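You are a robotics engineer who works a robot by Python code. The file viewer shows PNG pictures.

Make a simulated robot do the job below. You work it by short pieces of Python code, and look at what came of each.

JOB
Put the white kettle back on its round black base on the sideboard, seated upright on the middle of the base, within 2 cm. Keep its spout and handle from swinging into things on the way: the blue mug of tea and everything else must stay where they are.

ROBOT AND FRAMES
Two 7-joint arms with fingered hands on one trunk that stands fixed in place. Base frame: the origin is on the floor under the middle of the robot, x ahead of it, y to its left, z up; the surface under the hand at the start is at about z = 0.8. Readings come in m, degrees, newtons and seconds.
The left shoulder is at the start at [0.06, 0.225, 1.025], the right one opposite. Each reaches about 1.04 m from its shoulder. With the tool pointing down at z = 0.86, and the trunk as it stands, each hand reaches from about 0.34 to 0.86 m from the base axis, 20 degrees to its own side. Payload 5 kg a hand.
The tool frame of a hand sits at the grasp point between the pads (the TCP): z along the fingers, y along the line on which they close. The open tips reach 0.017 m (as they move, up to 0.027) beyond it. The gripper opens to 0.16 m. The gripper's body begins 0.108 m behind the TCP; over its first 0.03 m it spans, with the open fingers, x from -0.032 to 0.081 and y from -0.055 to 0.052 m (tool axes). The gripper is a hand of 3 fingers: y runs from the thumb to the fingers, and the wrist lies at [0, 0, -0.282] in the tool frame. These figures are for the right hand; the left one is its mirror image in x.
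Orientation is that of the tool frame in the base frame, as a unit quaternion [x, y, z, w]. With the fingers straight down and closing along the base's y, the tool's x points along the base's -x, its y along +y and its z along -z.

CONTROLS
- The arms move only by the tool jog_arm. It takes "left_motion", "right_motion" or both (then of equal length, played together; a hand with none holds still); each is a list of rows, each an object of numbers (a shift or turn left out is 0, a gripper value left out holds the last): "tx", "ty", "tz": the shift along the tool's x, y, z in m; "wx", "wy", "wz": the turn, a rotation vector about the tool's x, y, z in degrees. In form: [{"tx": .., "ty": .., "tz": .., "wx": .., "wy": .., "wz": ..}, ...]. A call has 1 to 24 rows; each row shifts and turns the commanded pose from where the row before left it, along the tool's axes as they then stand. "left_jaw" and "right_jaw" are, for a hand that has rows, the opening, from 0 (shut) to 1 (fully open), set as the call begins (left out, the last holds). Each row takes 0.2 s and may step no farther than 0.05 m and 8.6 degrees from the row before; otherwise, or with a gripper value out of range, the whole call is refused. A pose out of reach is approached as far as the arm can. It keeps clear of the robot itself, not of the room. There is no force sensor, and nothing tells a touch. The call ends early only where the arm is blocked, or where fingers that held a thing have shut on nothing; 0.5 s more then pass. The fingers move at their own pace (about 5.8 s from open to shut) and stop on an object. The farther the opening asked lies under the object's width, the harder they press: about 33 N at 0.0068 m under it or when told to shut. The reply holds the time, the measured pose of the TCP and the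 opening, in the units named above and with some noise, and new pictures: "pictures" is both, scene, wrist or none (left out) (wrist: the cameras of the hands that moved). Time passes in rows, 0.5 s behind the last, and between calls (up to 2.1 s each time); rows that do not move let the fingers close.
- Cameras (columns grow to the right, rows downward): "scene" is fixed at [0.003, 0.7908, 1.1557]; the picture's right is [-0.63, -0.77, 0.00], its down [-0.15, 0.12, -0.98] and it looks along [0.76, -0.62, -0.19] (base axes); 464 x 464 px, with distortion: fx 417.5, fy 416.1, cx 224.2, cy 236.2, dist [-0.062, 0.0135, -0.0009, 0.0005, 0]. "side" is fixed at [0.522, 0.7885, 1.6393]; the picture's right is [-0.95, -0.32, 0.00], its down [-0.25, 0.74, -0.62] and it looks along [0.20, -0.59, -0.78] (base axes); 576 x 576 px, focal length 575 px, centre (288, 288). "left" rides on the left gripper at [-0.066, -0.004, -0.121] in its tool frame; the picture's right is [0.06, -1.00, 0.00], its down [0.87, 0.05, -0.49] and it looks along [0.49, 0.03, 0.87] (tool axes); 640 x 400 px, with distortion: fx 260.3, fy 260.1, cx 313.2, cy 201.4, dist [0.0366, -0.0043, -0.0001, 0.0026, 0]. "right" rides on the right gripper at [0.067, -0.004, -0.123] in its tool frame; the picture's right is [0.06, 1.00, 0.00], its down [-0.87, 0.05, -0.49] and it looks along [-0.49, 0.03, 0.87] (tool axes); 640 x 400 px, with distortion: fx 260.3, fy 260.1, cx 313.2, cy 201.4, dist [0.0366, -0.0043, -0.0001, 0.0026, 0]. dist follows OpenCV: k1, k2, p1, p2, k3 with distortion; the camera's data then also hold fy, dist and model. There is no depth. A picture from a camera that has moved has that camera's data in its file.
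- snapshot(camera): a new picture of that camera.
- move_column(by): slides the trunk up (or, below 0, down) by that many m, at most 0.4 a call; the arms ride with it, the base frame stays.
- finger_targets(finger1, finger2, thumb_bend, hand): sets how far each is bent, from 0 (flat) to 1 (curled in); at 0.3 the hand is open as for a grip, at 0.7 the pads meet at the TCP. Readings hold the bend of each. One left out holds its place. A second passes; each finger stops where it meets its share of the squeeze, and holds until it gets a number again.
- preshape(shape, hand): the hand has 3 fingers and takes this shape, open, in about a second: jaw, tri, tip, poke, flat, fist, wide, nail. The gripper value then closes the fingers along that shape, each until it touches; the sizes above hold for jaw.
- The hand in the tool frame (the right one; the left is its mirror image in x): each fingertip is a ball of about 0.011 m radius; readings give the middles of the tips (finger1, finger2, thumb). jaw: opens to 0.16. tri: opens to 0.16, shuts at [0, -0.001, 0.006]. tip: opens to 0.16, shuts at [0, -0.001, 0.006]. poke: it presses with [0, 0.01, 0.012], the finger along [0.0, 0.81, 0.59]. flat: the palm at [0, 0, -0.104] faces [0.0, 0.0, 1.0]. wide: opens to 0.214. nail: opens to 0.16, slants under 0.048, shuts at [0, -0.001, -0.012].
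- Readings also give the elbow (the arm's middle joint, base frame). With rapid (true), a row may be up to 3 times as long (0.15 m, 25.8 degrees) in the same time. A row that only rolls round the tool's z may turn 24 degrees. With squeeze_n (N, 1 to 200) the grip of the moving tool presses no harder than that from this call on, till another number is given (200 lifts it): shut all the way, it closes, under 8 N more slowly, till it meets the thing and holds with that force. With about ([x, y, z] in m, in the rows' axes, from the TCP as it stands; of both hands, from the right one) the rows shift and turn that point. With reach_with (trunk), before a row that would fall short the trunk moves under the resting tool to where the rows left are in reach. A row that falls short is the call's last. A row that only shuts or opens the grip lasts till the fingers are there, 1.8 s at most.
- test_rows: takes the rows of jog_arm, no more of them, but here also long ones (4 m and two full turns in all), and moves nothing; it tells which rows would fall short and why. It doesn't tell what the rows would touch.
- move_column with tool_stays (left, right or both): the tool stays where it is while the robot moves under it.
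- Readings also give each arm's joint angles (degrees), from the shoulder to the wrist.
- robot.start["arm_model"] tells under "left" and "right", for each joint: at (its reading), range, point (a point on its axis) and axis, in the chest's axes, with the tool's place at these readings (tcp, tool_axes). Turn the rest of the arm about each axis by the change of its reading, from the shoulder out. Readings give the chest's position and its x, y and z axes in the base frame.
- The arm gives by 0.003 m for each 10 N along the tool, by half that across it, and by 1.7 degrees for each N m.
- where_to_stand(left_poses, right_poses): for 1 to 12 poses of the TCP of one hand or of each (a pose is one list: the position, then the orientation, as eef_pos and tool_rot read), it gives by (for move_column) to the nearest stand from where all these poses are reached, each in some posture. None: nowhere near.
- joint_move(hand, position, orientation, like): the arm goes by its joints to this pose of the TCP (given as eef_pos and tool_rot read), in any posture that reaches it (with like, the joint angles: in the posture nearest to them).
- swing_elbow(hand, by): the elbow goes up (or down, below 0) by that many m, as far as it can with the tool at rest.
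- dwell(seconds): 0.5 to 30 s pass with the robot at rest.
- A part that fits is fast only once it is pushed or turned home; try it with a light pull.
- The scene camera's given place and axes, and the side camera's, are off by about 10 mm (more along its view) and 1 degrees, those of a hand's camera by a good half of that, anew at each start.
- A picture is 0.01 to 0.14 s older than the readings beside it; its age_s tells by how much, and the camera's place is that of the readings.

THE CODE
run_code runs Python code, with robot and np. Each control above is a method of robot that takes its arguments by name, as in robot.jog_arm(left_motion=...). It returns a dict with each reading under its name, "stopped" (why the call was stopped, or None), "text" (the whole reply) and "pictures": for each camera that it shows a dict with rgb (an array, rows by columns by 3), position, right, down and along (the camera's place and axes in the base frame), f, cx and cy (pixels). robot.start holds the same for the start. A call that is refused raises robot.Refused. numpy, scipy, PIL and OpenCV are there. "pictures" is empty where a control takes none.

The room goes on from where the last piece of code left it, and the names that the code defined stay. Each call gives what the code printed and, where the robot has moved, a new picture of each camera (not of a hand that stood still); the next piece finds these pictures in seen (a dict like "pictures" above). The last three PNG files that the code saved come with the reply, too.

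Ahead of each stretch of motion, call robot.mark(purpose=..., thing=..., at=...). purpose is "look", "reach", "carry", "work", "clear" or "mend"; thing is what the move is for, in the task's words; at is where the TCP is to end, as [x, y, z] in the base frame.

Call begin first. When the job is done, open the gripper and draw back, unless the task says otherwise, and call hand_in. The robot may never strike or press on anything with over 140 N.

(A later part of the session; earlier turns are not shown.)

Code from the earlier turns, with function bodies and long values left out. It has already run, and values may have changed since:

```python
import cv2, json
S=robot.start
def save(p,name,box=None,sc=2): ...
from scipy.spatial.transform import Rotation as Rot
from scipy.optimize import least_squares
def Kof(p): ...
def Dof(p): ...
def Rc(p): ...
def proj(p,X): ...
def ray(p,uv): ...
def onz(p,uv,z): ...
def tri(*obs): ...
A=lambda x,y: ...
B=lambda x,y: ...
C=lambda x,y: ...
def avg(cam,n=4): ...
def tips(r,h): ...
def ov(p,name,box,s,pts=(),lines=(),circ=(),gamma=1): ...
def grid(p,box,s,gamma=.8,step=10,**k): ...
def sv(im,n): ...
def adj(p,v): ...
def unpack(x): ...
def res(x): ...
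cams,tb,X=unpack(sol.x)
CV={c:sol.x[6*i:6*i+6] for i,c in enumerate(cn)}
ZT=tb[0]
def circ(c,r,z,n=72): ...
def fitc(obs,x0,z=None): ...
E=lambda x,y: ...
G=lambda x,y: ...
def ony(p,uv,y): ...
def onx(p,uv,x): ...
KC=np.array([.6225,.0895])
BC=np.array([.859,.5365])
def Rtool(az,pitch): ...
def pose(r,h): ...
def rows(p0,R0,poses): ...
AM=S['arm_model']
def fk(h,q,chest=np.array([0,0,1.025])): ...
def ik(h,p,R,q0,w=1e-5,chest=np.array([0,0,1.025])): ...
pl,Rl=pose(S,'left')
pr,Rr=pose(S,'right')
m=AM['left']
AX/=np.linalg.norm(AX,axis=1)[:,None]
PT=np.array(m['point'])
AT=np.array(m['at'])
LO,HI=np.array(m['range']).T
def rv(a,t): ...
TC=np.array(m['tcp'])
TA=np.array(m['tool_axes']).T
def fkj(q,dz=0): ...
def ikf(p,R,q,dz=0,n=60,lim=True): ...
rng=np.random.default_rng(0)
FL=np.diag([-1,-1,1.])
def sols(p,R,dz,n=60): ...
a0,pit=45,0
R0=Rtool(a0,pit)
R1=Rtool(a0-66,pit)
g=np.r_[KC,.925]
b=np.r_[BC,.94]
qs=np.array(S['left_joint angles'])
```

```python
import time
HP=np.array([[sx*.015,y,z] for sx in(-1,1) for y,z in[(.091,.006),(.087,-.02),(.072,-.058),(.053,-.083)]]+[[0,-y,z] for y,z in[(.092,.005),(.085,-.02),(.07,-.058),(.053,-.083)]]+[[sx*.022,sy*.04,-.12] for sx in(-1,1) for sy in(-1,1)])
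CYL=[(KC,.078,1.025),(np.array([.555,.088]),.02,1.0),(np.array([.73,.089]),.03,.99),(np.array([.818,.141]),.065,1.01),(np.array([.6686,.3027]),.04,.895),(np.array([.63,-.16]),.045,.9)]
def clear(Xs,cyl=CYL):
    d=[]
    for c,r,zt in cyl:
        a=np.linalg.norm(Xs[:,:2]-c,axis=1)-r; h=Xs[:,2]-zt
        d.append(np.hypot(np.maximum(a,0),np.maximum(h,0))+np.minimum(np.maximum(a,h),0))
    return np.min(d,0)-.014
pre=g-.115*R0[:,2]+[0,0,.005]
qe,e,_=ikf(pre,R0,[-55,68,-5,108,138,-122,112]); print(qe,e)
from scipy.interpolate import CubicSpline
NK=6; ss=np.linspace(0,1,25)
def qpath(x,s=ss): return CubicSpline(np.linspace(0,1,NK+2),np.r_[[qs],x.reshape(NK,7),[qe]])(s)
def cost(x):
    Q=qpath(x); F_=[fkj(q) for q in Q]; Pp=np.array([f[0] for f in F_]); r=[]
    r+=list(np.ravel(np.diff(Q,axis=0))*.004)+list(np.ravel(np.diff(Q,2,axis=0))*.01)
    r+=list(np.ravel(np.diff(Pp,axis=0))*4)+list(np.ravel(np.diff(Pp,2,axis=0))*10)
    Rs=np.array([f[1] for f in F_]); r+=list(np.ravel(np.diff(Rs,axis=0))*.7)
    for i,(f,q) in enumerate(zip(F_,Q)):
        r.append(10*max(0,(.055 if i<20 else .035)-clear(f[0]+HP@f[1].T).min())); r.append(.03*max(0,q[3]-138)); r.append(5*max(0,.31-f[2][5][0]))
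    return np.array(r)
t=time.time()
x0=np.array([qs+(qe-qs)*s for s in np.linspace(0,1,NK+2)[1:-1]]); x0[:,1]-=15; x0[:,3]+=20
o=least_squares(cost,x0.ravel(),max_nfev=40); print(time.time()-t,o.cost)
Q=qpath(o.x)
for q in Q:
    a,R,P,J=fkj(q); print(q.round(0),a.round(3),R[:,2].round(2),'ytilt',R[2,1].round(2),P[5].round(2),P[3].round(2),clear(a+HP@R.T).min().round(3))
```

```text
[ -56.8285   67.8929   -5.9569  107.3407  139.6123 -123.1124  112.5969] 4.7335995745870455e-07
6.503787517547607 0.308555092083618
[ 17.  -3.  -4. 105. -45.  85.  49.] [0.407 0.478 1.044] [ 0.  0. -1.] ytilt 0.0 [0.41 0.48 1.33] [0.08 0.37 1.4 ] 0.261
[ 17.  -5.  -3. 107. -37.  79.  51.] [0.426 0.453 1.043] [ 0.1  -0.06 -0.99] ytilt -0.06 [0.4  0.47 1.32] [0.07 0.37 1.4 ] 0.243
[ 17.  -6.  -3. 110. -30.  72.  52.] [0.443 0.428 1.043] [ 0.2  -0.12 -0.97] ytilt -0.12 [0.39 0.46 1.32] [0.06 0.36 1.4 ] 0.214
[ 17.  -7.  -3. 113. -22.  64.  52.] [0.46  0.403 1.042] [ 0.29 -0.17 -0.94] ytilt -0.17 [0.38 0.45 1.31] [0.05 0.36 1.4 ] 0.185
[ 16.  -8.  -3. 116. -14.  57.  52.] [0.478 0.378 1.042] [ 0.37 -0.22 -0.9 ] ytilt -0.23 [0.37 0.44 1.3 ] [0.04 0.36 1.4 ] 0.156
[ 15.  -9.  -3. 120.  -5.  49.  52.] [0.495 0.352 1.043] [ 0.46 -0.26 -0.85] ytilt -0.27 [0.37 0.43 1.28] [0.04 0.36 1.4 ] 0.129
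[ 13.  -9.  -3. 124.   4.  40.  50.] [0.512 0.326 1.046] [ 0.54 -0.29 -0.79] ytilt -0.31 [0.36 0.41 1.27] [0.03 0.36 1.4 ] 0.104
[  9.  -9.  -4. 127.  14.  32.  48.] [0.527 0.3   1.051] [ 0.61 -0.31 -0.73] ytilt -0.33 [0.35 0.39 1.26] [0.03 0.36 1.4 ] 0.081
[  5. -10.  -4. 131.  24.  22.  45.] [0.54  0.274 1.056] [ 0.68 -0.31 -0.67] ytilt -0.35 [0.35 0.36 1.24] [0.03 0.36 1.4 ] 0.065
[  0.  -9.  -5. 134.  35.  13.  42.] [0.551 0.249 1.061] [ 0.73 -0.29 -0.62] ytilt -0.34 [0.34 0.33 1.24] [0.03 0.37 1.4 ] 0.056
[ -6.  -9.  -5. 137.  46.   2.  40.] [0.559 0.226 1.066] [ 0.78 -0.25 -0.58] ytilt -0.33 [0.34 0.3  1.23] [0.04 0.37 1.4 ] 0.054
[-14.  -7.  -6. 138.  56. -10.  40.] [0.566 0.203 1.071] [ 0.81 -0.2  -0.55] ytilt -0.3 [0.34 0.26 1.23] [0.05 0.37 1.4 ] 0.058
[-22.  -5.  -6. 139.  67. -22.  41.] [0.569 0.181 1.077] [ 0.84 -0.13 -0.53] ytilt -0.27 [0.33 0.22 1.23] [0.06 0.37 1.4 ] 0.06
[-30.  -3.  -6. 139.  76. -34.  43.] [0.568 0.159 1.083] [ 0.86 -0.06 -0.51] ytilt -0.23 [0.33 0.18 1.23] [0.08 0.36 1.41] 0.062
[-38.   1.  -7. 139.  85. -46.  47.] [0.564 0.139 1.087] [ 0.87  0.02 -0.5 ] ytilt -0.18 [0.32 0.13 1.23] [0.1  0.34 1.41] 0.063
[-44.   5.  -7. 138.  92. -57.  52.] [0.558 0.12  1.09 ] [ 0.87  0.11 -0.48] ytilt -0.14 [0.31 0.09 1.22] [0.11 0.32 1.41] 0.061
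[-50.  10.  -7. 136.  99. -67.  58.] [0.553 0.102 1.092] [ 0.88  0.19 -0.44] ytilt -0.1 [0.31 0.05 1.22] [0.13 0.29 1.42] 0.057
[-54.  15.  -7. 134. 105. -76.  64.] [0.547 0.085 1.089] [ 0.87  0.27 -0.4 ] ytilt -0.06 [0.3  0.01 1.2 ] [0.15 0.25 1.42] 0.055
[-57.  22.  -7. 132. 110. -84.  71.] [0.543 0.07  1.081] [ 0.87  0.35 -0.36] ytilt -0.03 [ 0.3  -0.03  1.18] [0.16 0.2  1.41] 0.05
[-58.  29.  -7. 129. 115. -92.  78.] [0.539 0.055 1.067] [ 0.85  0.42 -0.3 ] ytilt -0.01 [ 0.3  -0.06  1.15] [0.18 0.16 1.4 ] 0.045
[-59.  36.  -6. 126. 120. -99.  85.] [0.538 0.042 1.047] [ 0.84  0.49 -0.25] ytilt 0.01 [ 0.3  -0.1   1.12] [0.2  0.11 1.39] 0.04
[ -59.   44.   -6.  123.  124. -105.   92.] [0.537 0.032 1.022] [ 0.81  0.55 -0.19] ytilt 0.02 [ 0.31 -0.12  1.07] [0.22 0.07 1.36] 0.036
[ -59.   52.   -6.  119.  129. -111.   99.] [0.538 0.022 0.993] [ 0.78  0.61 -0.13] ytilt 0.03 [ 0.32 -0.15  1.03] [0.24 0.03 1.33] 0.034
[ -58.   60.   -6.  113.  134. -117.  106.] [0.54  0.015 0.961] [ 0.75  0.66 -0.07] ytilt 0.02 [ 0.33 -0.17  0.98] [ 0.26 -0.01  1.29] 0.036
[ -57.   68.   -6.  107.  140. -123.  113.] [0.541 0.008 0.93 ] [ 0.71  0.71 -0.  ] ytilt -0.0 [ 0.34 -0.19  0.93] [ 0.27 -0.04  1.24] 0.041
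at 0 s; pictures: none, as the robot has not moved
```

```python
PR=np.array([.44,-.43,1.11])
def carry(a0=45,dp=66):
    g=np.r_[KC,.925]; b=np.r_[BC,.94]; R1=Rtool(a0-dp,0)
    return [(g,Rtool(a0,0)),(g+[-.02,0,.14],Rtool(a0-5,0)),(np.array([.63,.2,1.08]),Rtool(a0-20,0)),(np.array([.68,.33,1.08]),Rtool(a0-38,0)),(np.array([.76,.46,1.07]),Rtool(a0-56,0)),(b+[0,0,.06],R1),(b,R1),(b-.12*R1[:,2],R1)]
app=[fkj(q)[:2] for q in Q]
def trial(idx,daz=0,tail=True):
    W=[(app[i][0],Rot.from_euler('z',daz*np.sin(np.pi*i/24),degrees=True).as_matrix()@app[i][1]) for i in idx]+(carry() if tail else [])
    WR=[(pr+(PR-pr)*min(1,i/14),Rr) for i in idx]+[(PR,Rr)]*(len(W)-len(idx))
    r=robot.test_rows(left_motion=rows(pl,Rl,W),right_motion=rows(pr,Rr,WR)); return r
idx=[2,4,6,7,8,9,10,11,12,13,14,16,18,20,22,24]
r=trial(idx); print(r)
print(trial(range(1,25),0,False)['text'])
for d in (-20,-10,-5,5,10,20): print(d,trial(idx,d)['text'].split('\n')[0])
```

```text
{'stopped': None, 'text': 'every row is in reach\nleft fingertips at the last pose, as now bent (base frame): [[0.785, 0.663, 0.957], [0.785, 0.663, 0.927], [0.718, 0.492, 0.942]]\nright fingertips at the last pose, as now bent (base frame): [[0.424, -0.34, 1.103], [0.454, -0.34, 1.103], [0.439, -0.522, 1.105]]', 'every row is in reach': '', 'left fingertips at the last pose, as now bent (base frame)': [[0.785, 0.663, 0.957], [0.785, 0.663, 0.927], [0.718, 0.492, 0.942]], 'right fingertips at the last pose, as now bent (base frame)': [[0.424, -0.34, 1.103], [0.454, -0.34, 1.103], [0.439, -0.522, 1.105]], 'pictures': {}}
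every row is in reach
left fingertips at the last pose, as now bent (base frame): [[0.481, 0.077, 0.946], [0.481, 0.077, 0.916], [0.609, -0.053, 0.931]]
right fingertips at the last pose, as now bent (base frame): [[0.424, -0.34, 1.103], [0.454, -0.34, 1.103], [0.439, -0.522, 1.105]]
-20 every row is in reach
-10 every row is in reach
-5 every row is in reach
5 every row is in reach
10 every row is in reach
20 every row is in reach
at 0 s; pictures: scene, side
```

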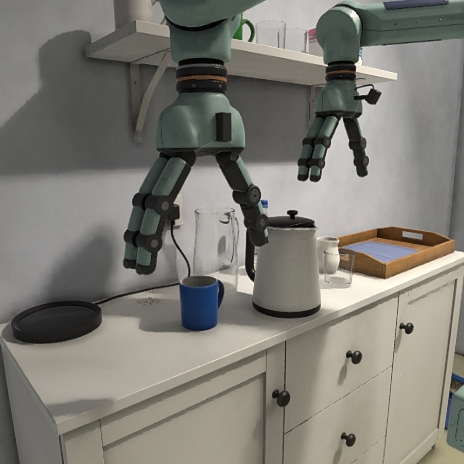

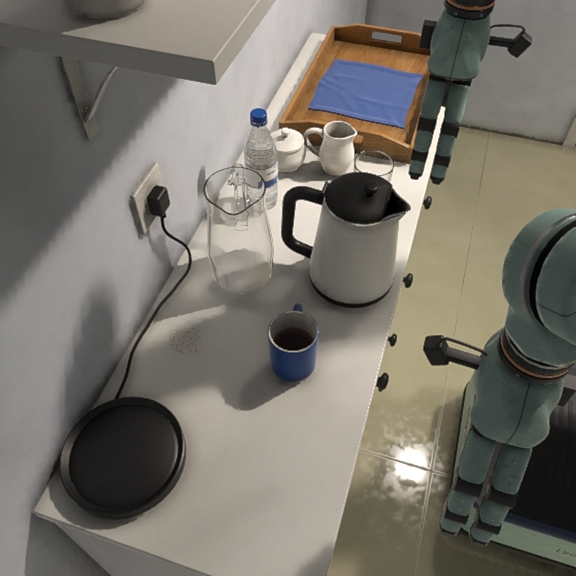

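```python
sm=lambda s:(lambda u:u*u*(3-2*u))(np.clip(s,0,1))
WL=app[1:]; WR=[(pr+(PR-pr)*sm(i/17),Rr) for i in range(1,25)]
rl,rr=rows(pl,Rl,WL),rows(pr,Rr,WR)
def mx(r): 
    a=np.array([list(x.values()) for x in r]); return np.linalg.norm(a[:,:3],axis=1).max().round(4),np.linalg.norm(a[:,3:],axis=1).max().round(2)
print(mx(rl),mx(rr))
assert mx(rl)[0]<.05 and mx(rl)[1]<8.6 and mx(rr)[0]<.05
t=robot.test_rows(left_motion=rl,right_motion=rr)['text']; print(t); assert t.startswith('every')
robot.mark(purpose='reach',thing='white kettle',at=[float(v) for v in g])
r=robot.jog_arm(left_motion=rl,right_motion=rr,left_jaw=1.0); print(r['text'])
```

```text
(np.float64(0.0322), np.float64(6.84)) (np.float64(0.0424), np.float64(0.0))
every row is in reach
left fingertips at the last pose, as now bent (base frame): [[0.481, 0.077, 0.946], [0.481, 0.077, 0.916], [0.609, -0.053, 0.931]]
right fingertips at the last pose, as now bent (base frame): [[0.424, -0.34, 1.103], [0.454, -0.34, 1.103], [0.439, -0.522, 1.105]]
clock: 5.4
left_eef_pos: [0.5407, 0.0073, 0.9302]
left_tool_rot: [-0.271, 0.651, 0.27, 0.655]
left_grip_width: 0.1597
left_shape: jaw
left_bend: [0.3, 0.3, 0.3]
left_fingertips: [[-0.0152, 0.0914, 0.006], [0.015, 0.0909, 0.0056], [0.0008, -0.0923, 0.0046]]
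left_joint angles: [-54.4, 67.7, -3.2, 107.5, 140.7, -127.5, 115.8]
left_elbow: [0.284, -0.0294, 1.2433]
right_eef_pos: [0.439, -0.4293, 1.1114]
right_tool_rot: [-0.001, 1.0, 0.0, 0.0]
right_grip_width: 0.1598
right_shape: jaw
right_bend: [0.3, 0.3, 0.3]
right_fingertips: [[0.0152, 0.0895, 0.007], [-0.0154, 0.0906, 0.0055], [0.0002, -0.0926, 0.0054]]
right_joint angles: [-8.3, -1.4, -17.8, 95.5, -51.0, 99.6, -128.0]
right_elbow: [0.0891, -0.3688, 1.4012]
left joints allow a turn about the tool's z of: [310.0, -90.0]
right joints allow a turn about the tool's z of: [300.0, -40.0]
trunk travel left (down, up): [-0.413, 0.177]
chest position: [-0.0008, -0.0007, 1.0253]
chest axes: [[1.0, 0.0, 0.0003], [0.0, 1.0, 0.0], [-0.0003, 0.0, 1.0]]
at 5 s; pictures: scene, right, left, side
```

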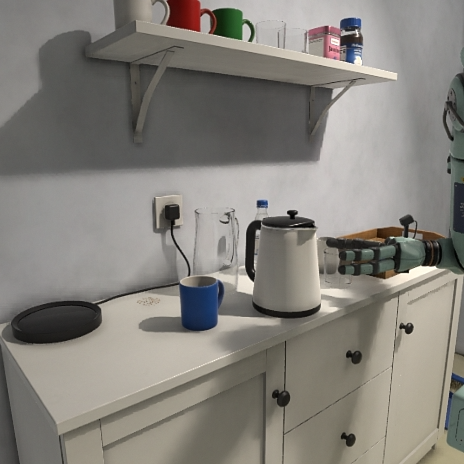

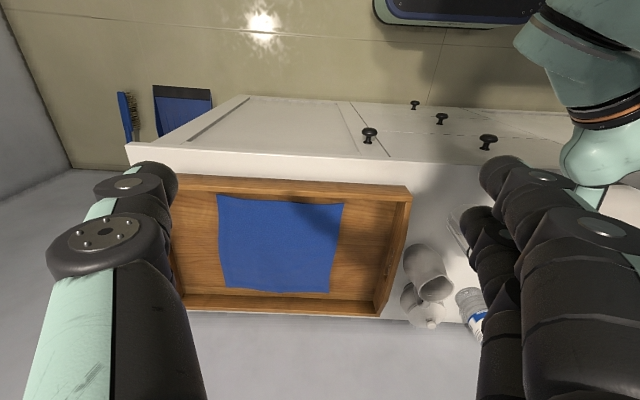

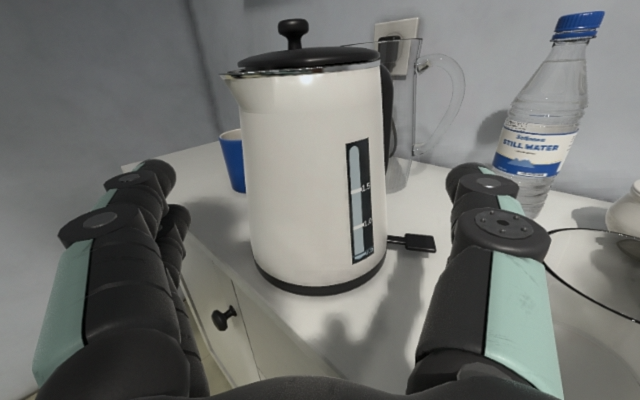

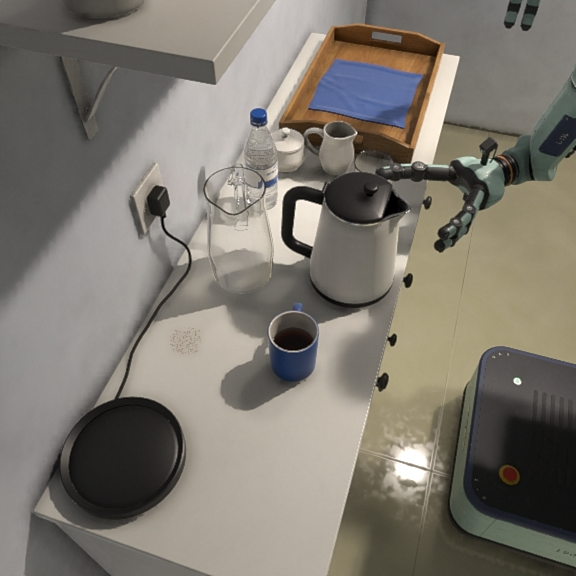

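```python
r1=r
sd1,sc1,lf1=adj(avg('side'),CV['sd']),adj(avg('scene'),CV['sc']),avg('left')
def kmodel(c=KC,zb=ZT,psi=0):
    L=[circ(c,.0745,zb),circ(c,.077,zb+.015),circ(c,.060,zb+.195)]
    d=np.array([np.cos(np.radians(psi)),np.sin(np.radians(psi))])
    L.append(np.array([np.r_[c+d*(x-.6225),z-ZT+zb] for x,z in[(.687,.978),(.72,.979),(.7356,.969),(.7427,.95),(.7473,.874),(.7444,.851),(.7327,.841),(.70,.835)]]))
    return L
t1=tips(r1,'left'); cc=[(t,.011) for t in np.r_[t1,tips(r1,'right')]]
sv(grid(sd1,(270,120,520,320),5,lines=kmodel(),circ=cc),'a.png')
sv(grid(sc1,(230,190,450,330),6,lines=kmodel(),circ=cc),'b.png')
sv(grid(lf1,(100,0,620,340),3,step=20,lines=kmodel(),circ=cc[:3],pts=[X[n] for n in('knob','spout','cap','k1','sockBL','sockTL','fl')]),'c.png')
```

```text
at 5 s; pictures: a.png, b.png, c.png
```

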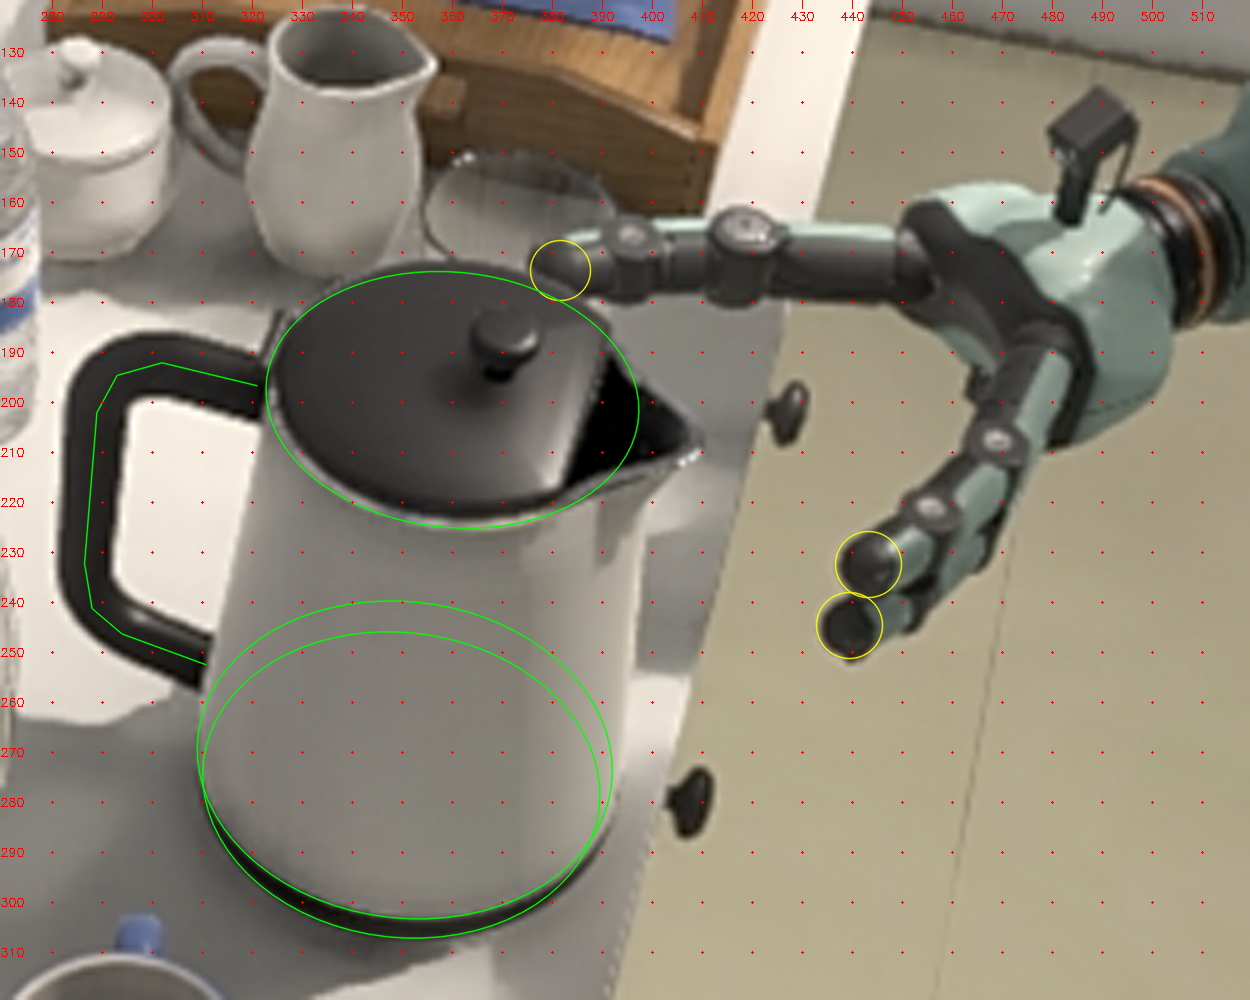

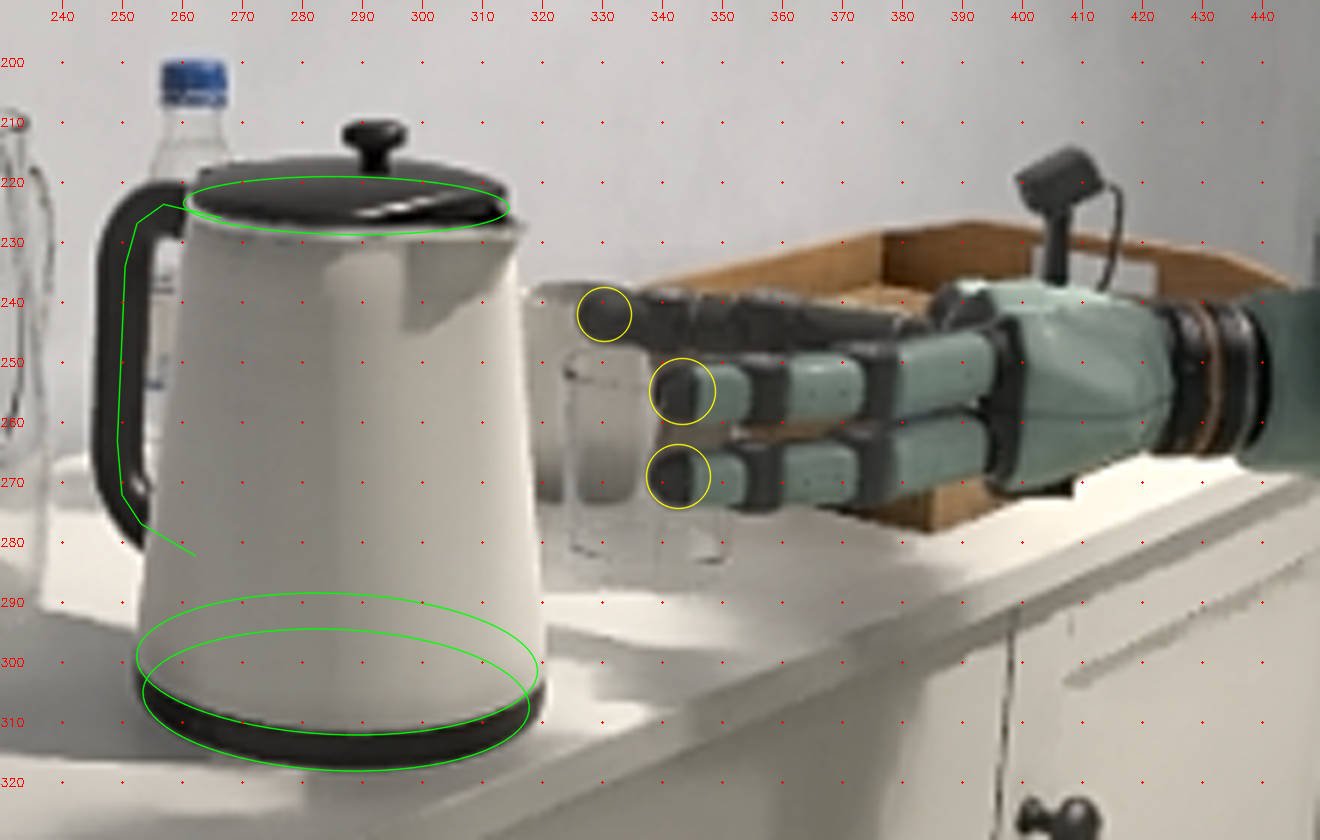

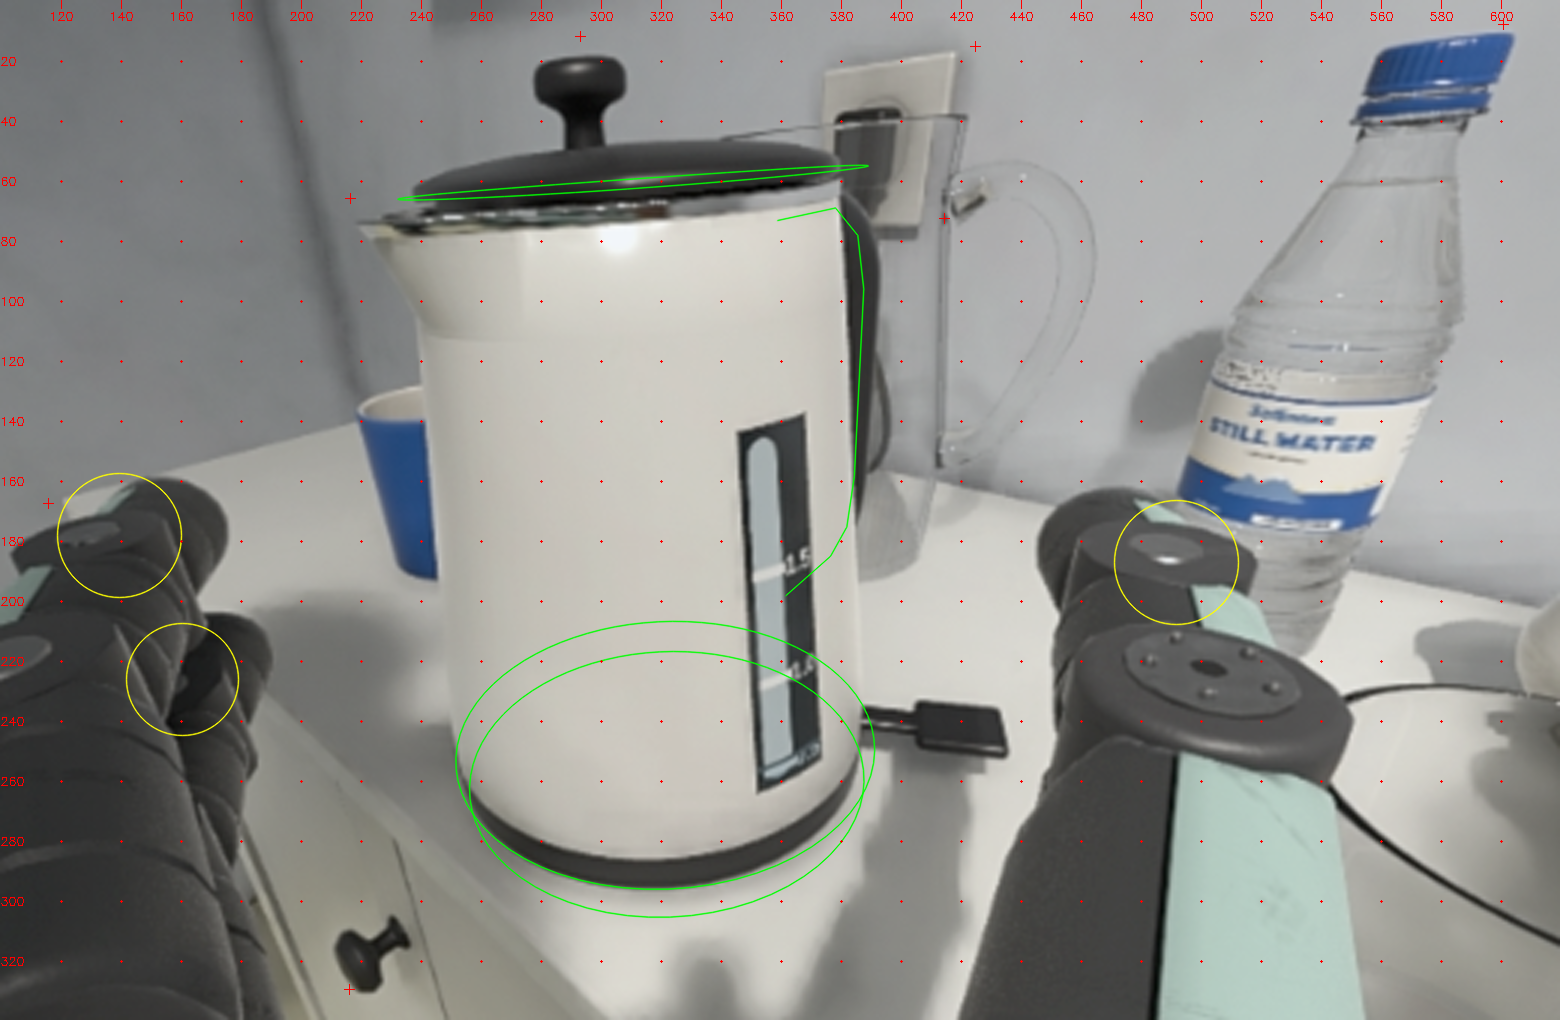

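```python
KC=np.array([.6217,.0895])
cp,cR=app[-1]; cp=np.array(r1['left_eef_pos'])
G0=np.r_[KC,.925]+.002*R0[:,2]
W=[(cp+(G0-cp)*s,R0) for s in (.12,.34,.58,.78,.92,1)]
r=robot.jog_arm(left_motion=rows(cp,cR,W),pictures='wrist'); cp,cR=W[-1]
print(r['stopped'],r['left_eef_pos'],G0); r2=r
if r['stopped'] is None and np.linalg.norm(np.array(r['left_eef_pos'])-G0)<.004:
    r=robot.jog_arm(left_motion=[{'tz':0}],left_jaw=0.0); print(r['text'])
save(r2['pictures']['left'],'a.png',sc=1.5)
```

```text
None [0.624, 0.0918, 0.9264] [0.6231 0.0909 0.925 ]
clock: 9.3
left_eef_pos: [0.6245, 0.0914, 0.9266]
left_tool_rot: [-0.27, 0.653, 0.27, 0.654]
left_grip_width: 0.1255
left_shape: jaw
left_bend: [0.4, 0.38, 0.39]
left_fingertips: [[-0.0151, 0.0701, 0.0057], [0.0154, 0.0737, 0.007], [-0.0003, -0.073, 0.0049]]
left_joint angles: [-40.1, 64.4, -3.4, 109.1, 124.2, -124.7, 113.1]
left_elbow: [0.3496, 0.0456, 1.2383]
right_eef_pos: [0.4395, -0.4295, 1.111]
right_tool_rot: [-0.001, 1.0, 0.0, 0.0]
right_grip_width: 0.1598
right_shape: jaw
right_bend: [0.3, 0.3, 0.3]
right_fingertips: [[0.0152, 0.0895, 0.007], [-0.0154, 0.0906, 0.0055], [0.0002, -0.0926, 0.0054]]
right_joint angles: [-8.3, -1.4, -17.8, 95.6, -50.9, 99.5, -128.0]
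right_elbow: [0.0882, -0.3691, 1.4024]
left joints allow a turn about the tool's z of: [310.0, -90.0]
trunk travel left (down, up): [-0.413, 0.177]
chest position: [-0.0003, -0.0009, 1.0256]
chest axes: [[1.0, -0.0001, -0.0002], [0.0001, 1.0, 0.0002], [0.0002, -0.0002, 1.0]]
at 9 s; pictures: scene, left, side, a.png
```

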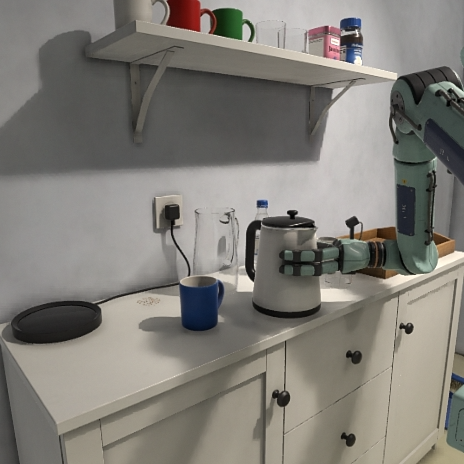

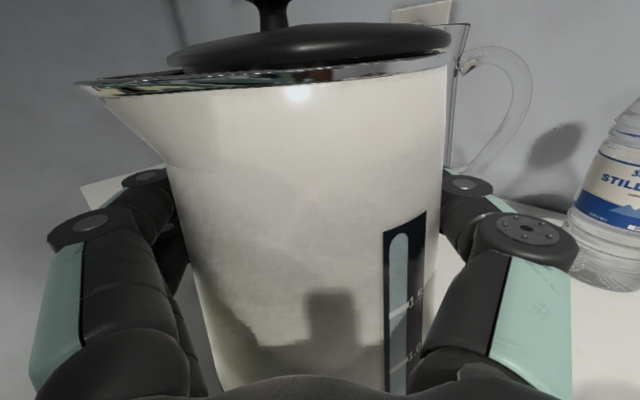

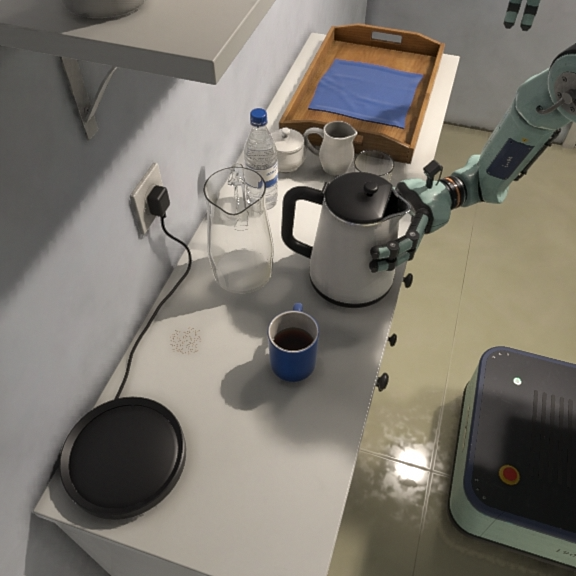

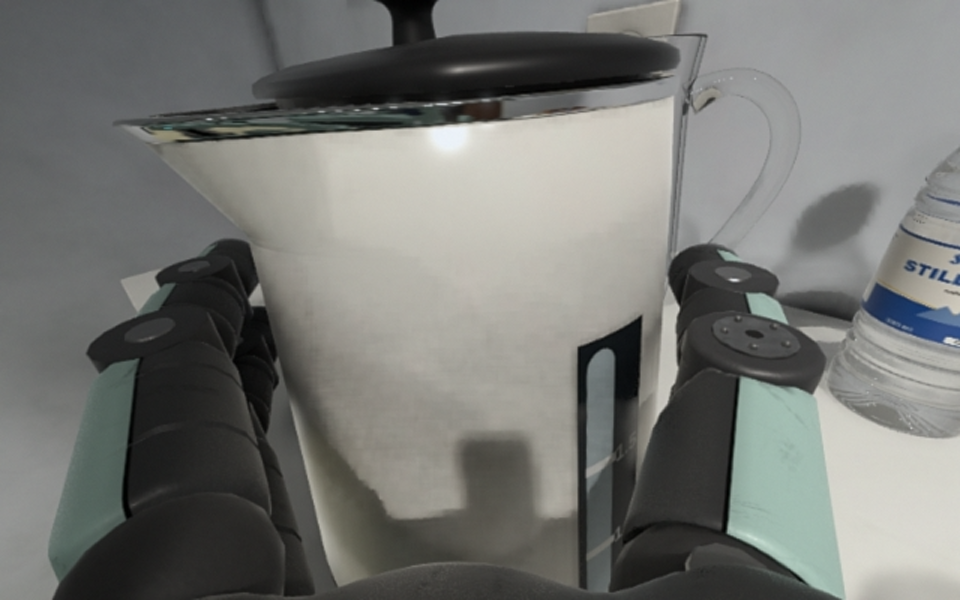

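```python
r3=r; lf3=avg('left'); sd3=adj(avg('side'),CV['sd']); sc3=adj(avg('scene'),CV['sc'])
robot.mark(purpose='carry',thing='white kettle',at=[float(BC[0]),float(BC[1]),.94])
W=[(G0+[dx,0,dz],R0) for dx,dz in ((0,.003),(0,.009),(-.001,.018),(-.003,.03),(-.005,.04))]
r=robot.jog_arm(left_motion=rows(cp,cR,W)); cp,cR=W[-1]; print(r['text']); r4=r
lf4=avg('left'); sd4=adj(avg('side'),CV['sd']); sc4=adj(avg('scene'),CV['sc'])
p3,R3=pose(r3,'left')
def held(r,L=None):
    p,R=pose(r,'left'); return [(l-p3)@R3@R.T+p for l in (L or kmodel(KC))]
sv(grid(sd4,(230,120,480,320),4,lines=held(r4)),'a.png')
sv(grid(sc4,(200,170,400,330),5,lines=held(r4)),'b.png')
sv(cv2.resize(np.dstack([lf3['rgb'][...,1],lf4['rgb'][...,1],lf4['rgb'][...,1]]),None,fx=2,fy=2),'c.png')
```

```text
clock: 11.0
left_eef_pos: [0.6194, 0.0925, 0.965]
left_tool_rot: [-0.269, 0.654, 0.271, 0.653]
left_grip_width: 0.1246
left_shape: jaw
left_bend: [0.4, 0.38, 0.39]
left_fingertips: [[-0.0149, 0.0702, 0.0071], [0.0157, 0.0753, 0.0069], [0.0002, -0.0718, 0.0045]]
left_joint angles: [-40.9, 59.1, -2.1, 111.3, 125.4, -125.7, 110.2]
left_elbow: [0.3353, 0.0614, 1.2706]
right_eef_pos: [0.4403, -0.4289, 1.1107]
right_tool_rot: [-0.001, 1.0, 0.0, -0.001]
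right_grip_width: 0.1598
right_shape: jaw
right_bend: [0.3, 0.3, 0.3]
right_fingertips: [[0.0152, 0.0895, 0.007], [-0.0154, 0.0906, 0.0055], [0.0002, -0.0926, 0.0054]]
right_joint angles: [-8.3, -1.4, -17.8, 95.5, -51.0, 99.6, -128.1]
right_elbow: [0.0922, -0.3714, 1.3961]
left joints allow a turn about the tool's z of: [300.0, -100.0]
trunk travel left (down, up): [-0.413, 0.177]
chest position: [0.0026, 0.0003, 1.0254]
chest axes: [[1.0, 0.0, -0.0008], [0.0, 1.0, 0.0], [0.0008, 0.0, 1.0]]
at 11 s; pictures: scene, left, side, a.png, b.png, c.png
```

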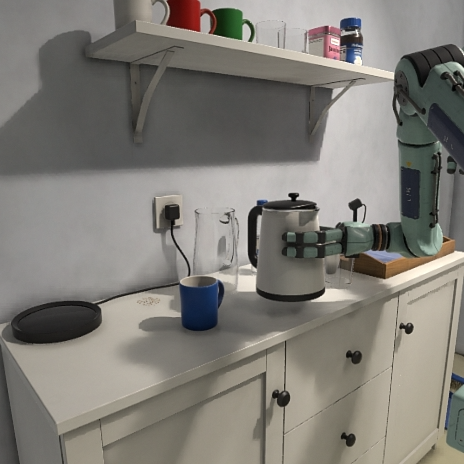

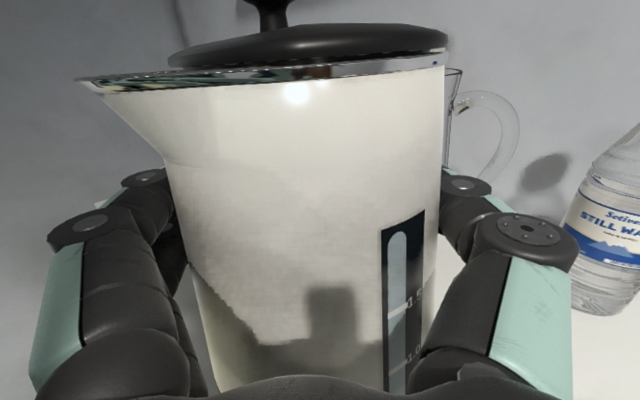

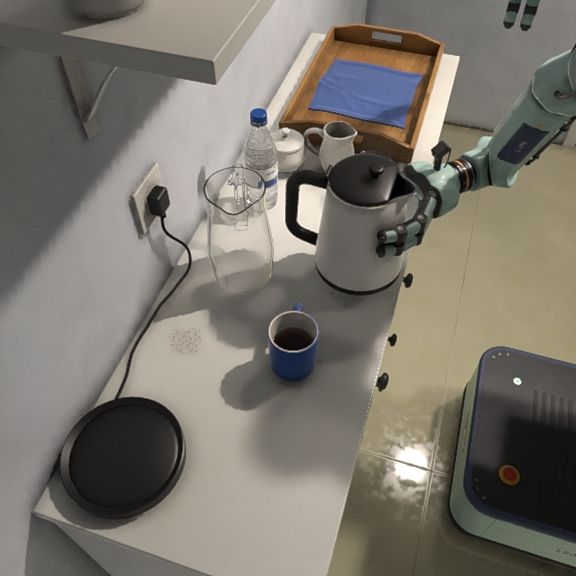

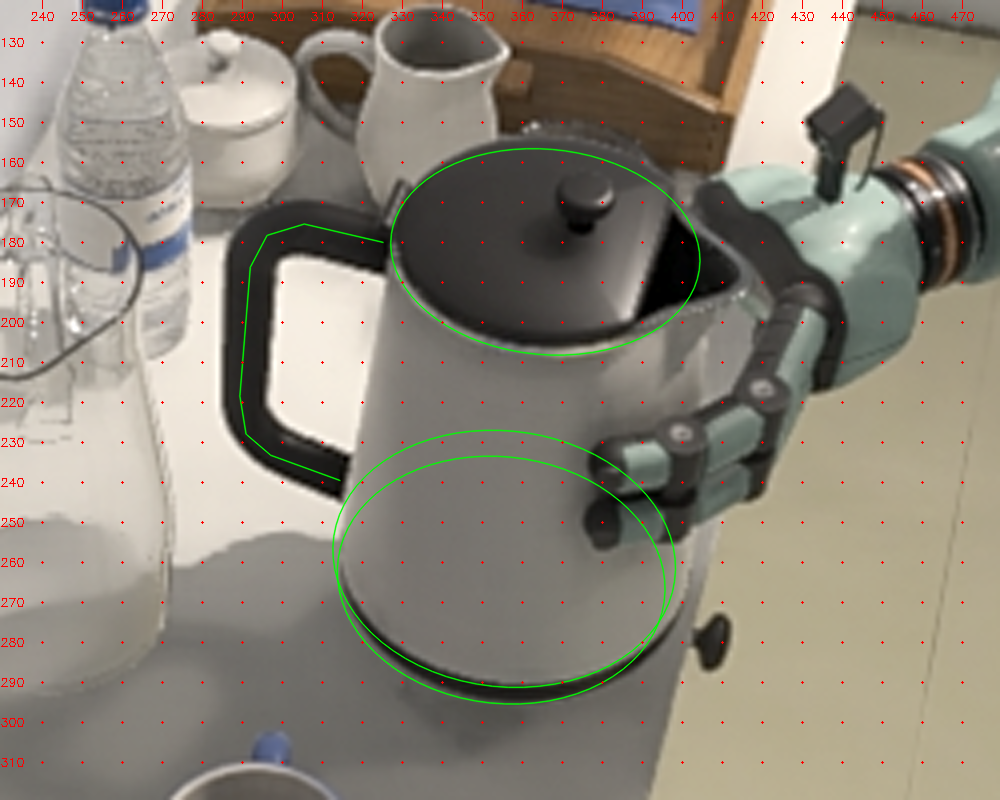

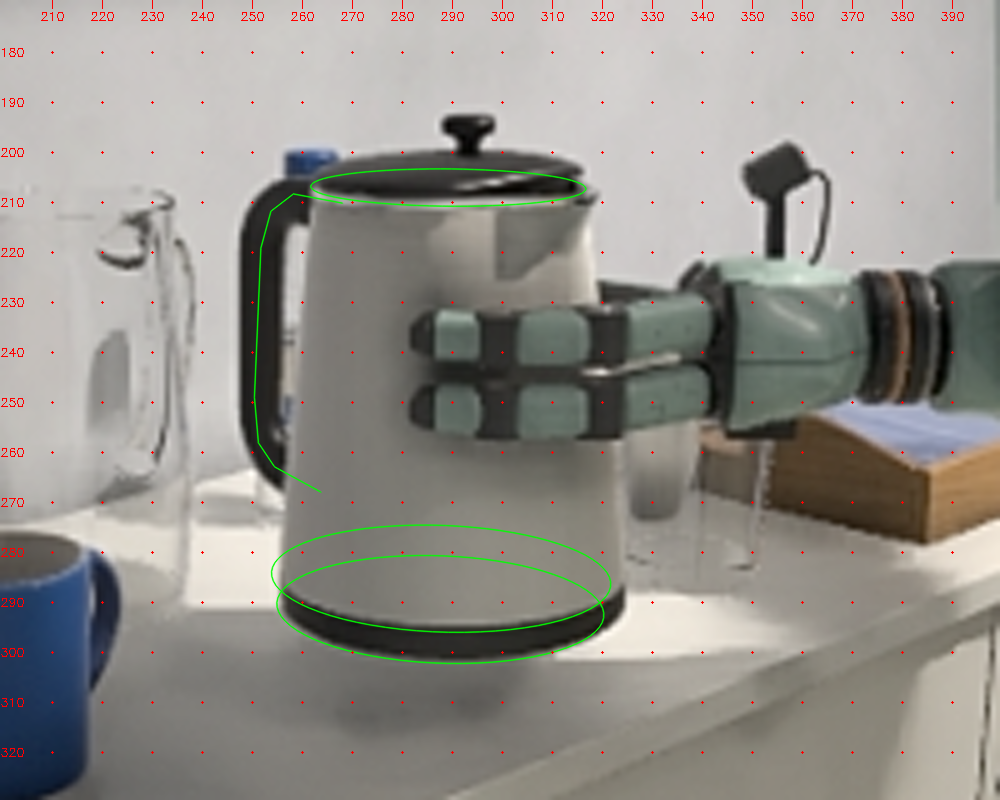

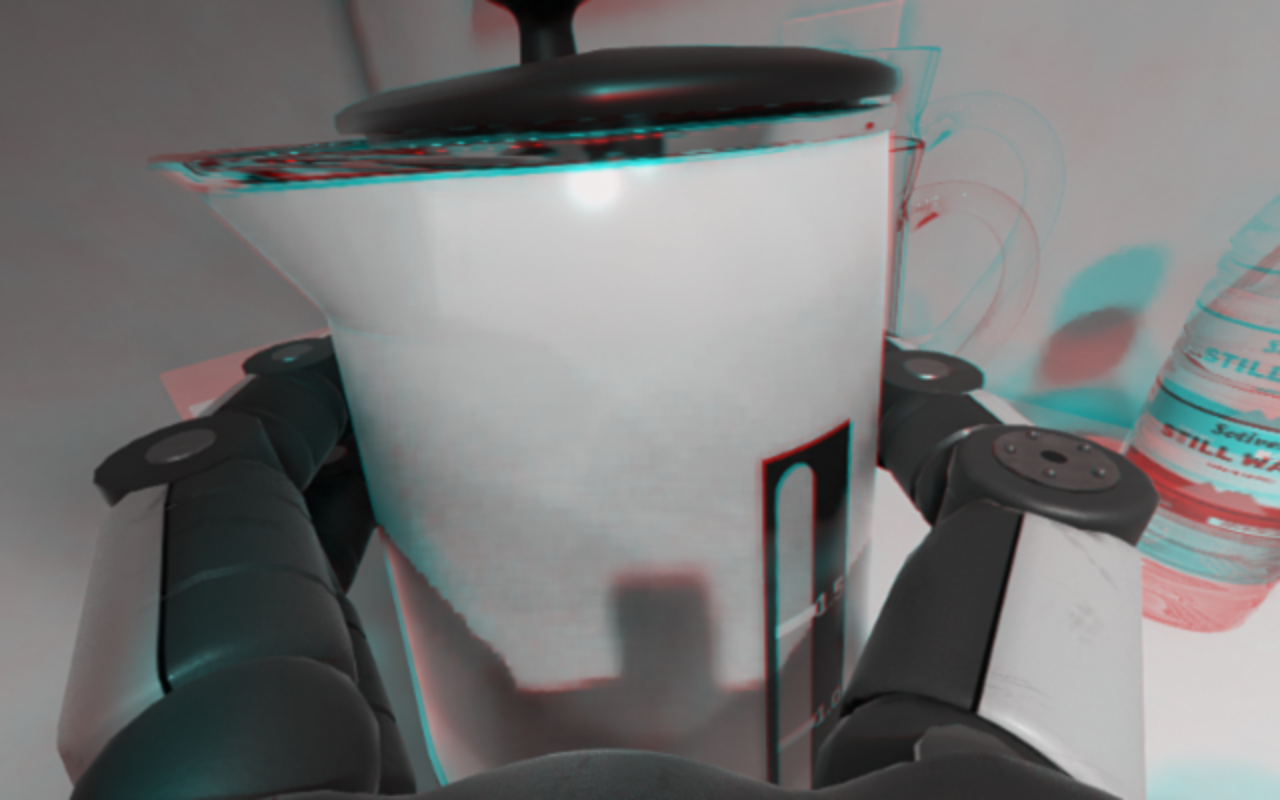

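```python
AZ1=-22; R1=Rtool(AZ1,0); H=np.r_[BC,.973]+.002*R1[:,2]
wp=np.array([np.r_[cp,45],[.606,.103,1.04,40],[.625,.19,1.08,25],[.69,.33,1.083,5],[.785,.47,1.062,-15],[.848,.528,1.012,-21.3],np.r_[H,AZ1]])
d=np.r_[0,np.cumsum(np.linalg.norm(np.diff(wp[:,:3],axis=0),axis=1))]; cs=CubicSpline(d/d[-1],wp,bc_type='natural')
v=np.minimum(1,np.minimum(np.arange(1,25)/5.5,np.arange(24,0,-1)/7)); s=np.cumsum(v)/v.sum()
WC=[(cs(u)[:3],Rtool(cs(u)[3],0)) for u in s]
Lk=kmodel(KC); hd=Lk[3]; hd=np.concatenate([np.linspace(a,b,5) for a,b in zip(hd[:-1],hd[1:])])
body=np.concatenate(Lk[:3]+[[[.672,-.024,.82],[.693,-.011,.82],[.542,.087,.994]]])
OB={'jug':[(np.array([.818,.141]),.062,.92),(np.array([.818,.141]),.053,1.01),(np.array([.801,.19]),.012,1.01)],'mug':[(np.array([.6686,.3027]),.04,.895),(np.array([.685,.245]),.015,.885)],'bottle':[(np.array([.845,-.05]),.033,1.015)],'plug':[(np.array([.93,.2]),.03,1.03)]}
for p,R in WC:
    T=lambda l:(l-G0)@R0@R.T+p
    hb,hh,hp=T(body),T(hd),p+HP@R.T
    print(p.round(3),{k:round(min(clear(hb,c).min()+.014,clear(hh,c).min()+.004,clear(hp,c).min()),3).item() for k,c in OB.items()},'wall',round(.948-max(hb[:,0].max(),hh[:,0].max()+.01,hp[:,0].max()+.014),3))
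rc=rows(cp,cR,WC); print(mx(rc)); print(robot.test_rows(left_motion=rc)['text'])
Bz=H-[0,0,.036]
print(robot.test_rows(left_motion=rows(cp,cR,WC[1::2]+[(Bz,R1),(Bz-.1*R1[:,2],R1),(Bz-.2*R1[:,2]+[0,0,.06],R1)]))['text'])
```

```text
[0.617 0.091 0.972] {'jug': 0.022, 'mug': 0.079, 'bottle': 0.131, 'plug': 0.18} wall 0.198
[0.614 0.091 0.985] {'jug': 0.026, 'mug': 0.08, 'bottle': 0.132, 'plug': 0.183} wall 0.201
[0.61  0.092 1.005] {'jug': 0.032, 'mug': 0.081, 'bottle': 0.133, 'plug': 0.187} wall 0.205
[0.607 0.097 1.028] {'jug': 0.04, 'mug': 0.081, 'bottle': 0.137, 'plug': 0.189} wall 0.208
[0.607 0.113 1.051] {'jug': 0.037, 'mug': 0.076, 'bottle': 0.144, 'plug': 0.186} wall 0.209
[0.612 0.142 1.068] {'jug': 0.028, 'mug': 0.068, 'bottle': 0.156, 'plug': 0.176} wall 0.206
[0.621 0.177 1.078] {'jug': 0.019, 'mug': 0.059, 'bottle': 0.173, 'plug': 0.162} wall 0.2
[0.632 0.211 1.083] {'jug': 0.015, 'mug': 0.06, 'bottle': 0.191, 'plug': 0.149} wall 0.193
[0.646 0.244 1.085] {'jug': 0.017, 'mug': 0.063, 'bottle': 0.21, 'plug': 0.137} wall 0.184
[0.66  0.275 1.086] {'jug': 0.022, 'mug': 0.063, 'bottle': 0.228, 'plug': 0.126} wall 0.174
[0.676 0.304 1.085] {'jug': 0.029, 'mug': 0.068, 'bottle': 0.246, 'plug': 0.119} wall 0.164
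[0.692 0.333 1.083] {'jug': 0.044, 'mug': 0.06, 'bottle': 0.265, 'plug': 0.114} wall 0.153
[0.708 0.362 1.081] {'jug': 0.064, 'mug': 0.058, 'bottle': 0.286, 'plug': 0.114} wall 0.143
[0.726 0.391 1.079] {'jug': 0.086, 'mug': 0.056, 'bottle': 0.306, 'plug': 0.118} wall 0.132
[0.745 0.419 1.075] {'jug': 0.11, 'mug': 0.057, 'bottle': 0.328, 'plug': 0.124} wall 0.12
[0.765 0.447 1.069] {'jug': 0.134, 'mug': 0.07, 'bottle': 0.35, 'plug': 0.133} wall 0.107
[0.788 0.473 1.061] {'jug': 0.159, 'mug': 0.075, 'bottle': 0.372, 'plug': 0.145} wall 0.085
[0.812 0.498 1.049] {'jug': 0.185, 'mug': 0.092, 'bottle': 0.394, 'plug': 0.157} wall 0.061
[0.832 0.515 1.034] {'jug': 0.203, 'mug': 0.109, 'bottle': 0.411, 'plug': 0.168} wall 0.041
[0.845 0.526 1.018] {'jug': 0.213, 'mug': 0.121, 'bottle': 0.422, 'plug': 0.175} wall 0.028
[0.853 0.531 1.001] {'jug': 0.218, 'mug': 0.129, 'bottle': 0.428, 'plug': 0.179} wall 0.02
[0.857 0.534 0.987] {'jug': 0.22, 'mug': 0.134, 'bottle': 0.43, 'plug': 0.181} wall 0.016
[0.86  0.535 0.978] {'jug': 0.222, 'mug': 0.137, 'bottle': 0.432, 'plug': 0.182} wall 0.013
[0.861 0.536 0.973] {'jug': 0.223, 'mug': 0.138, 'bottle': 0.433, 'plug': 0.183} wall 0.012
(np.float64(0.0374), np.float64(5.73))
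every row is in reach
left fingertips at the last pose, as now bent (base frame): [[0.894, 0.6, 0.99], [0.895, 0.604, 0.96], [0.838, 0.468, 0.975]]
every row is in reach
left fingertips at the last pose, as now bent (base frame): [[0.708, 0.675, 1.014], [0.71, 0.679, 0.984], [0.653, 0.544, 0.998]]
at 11 s; pictures: scene, side
```

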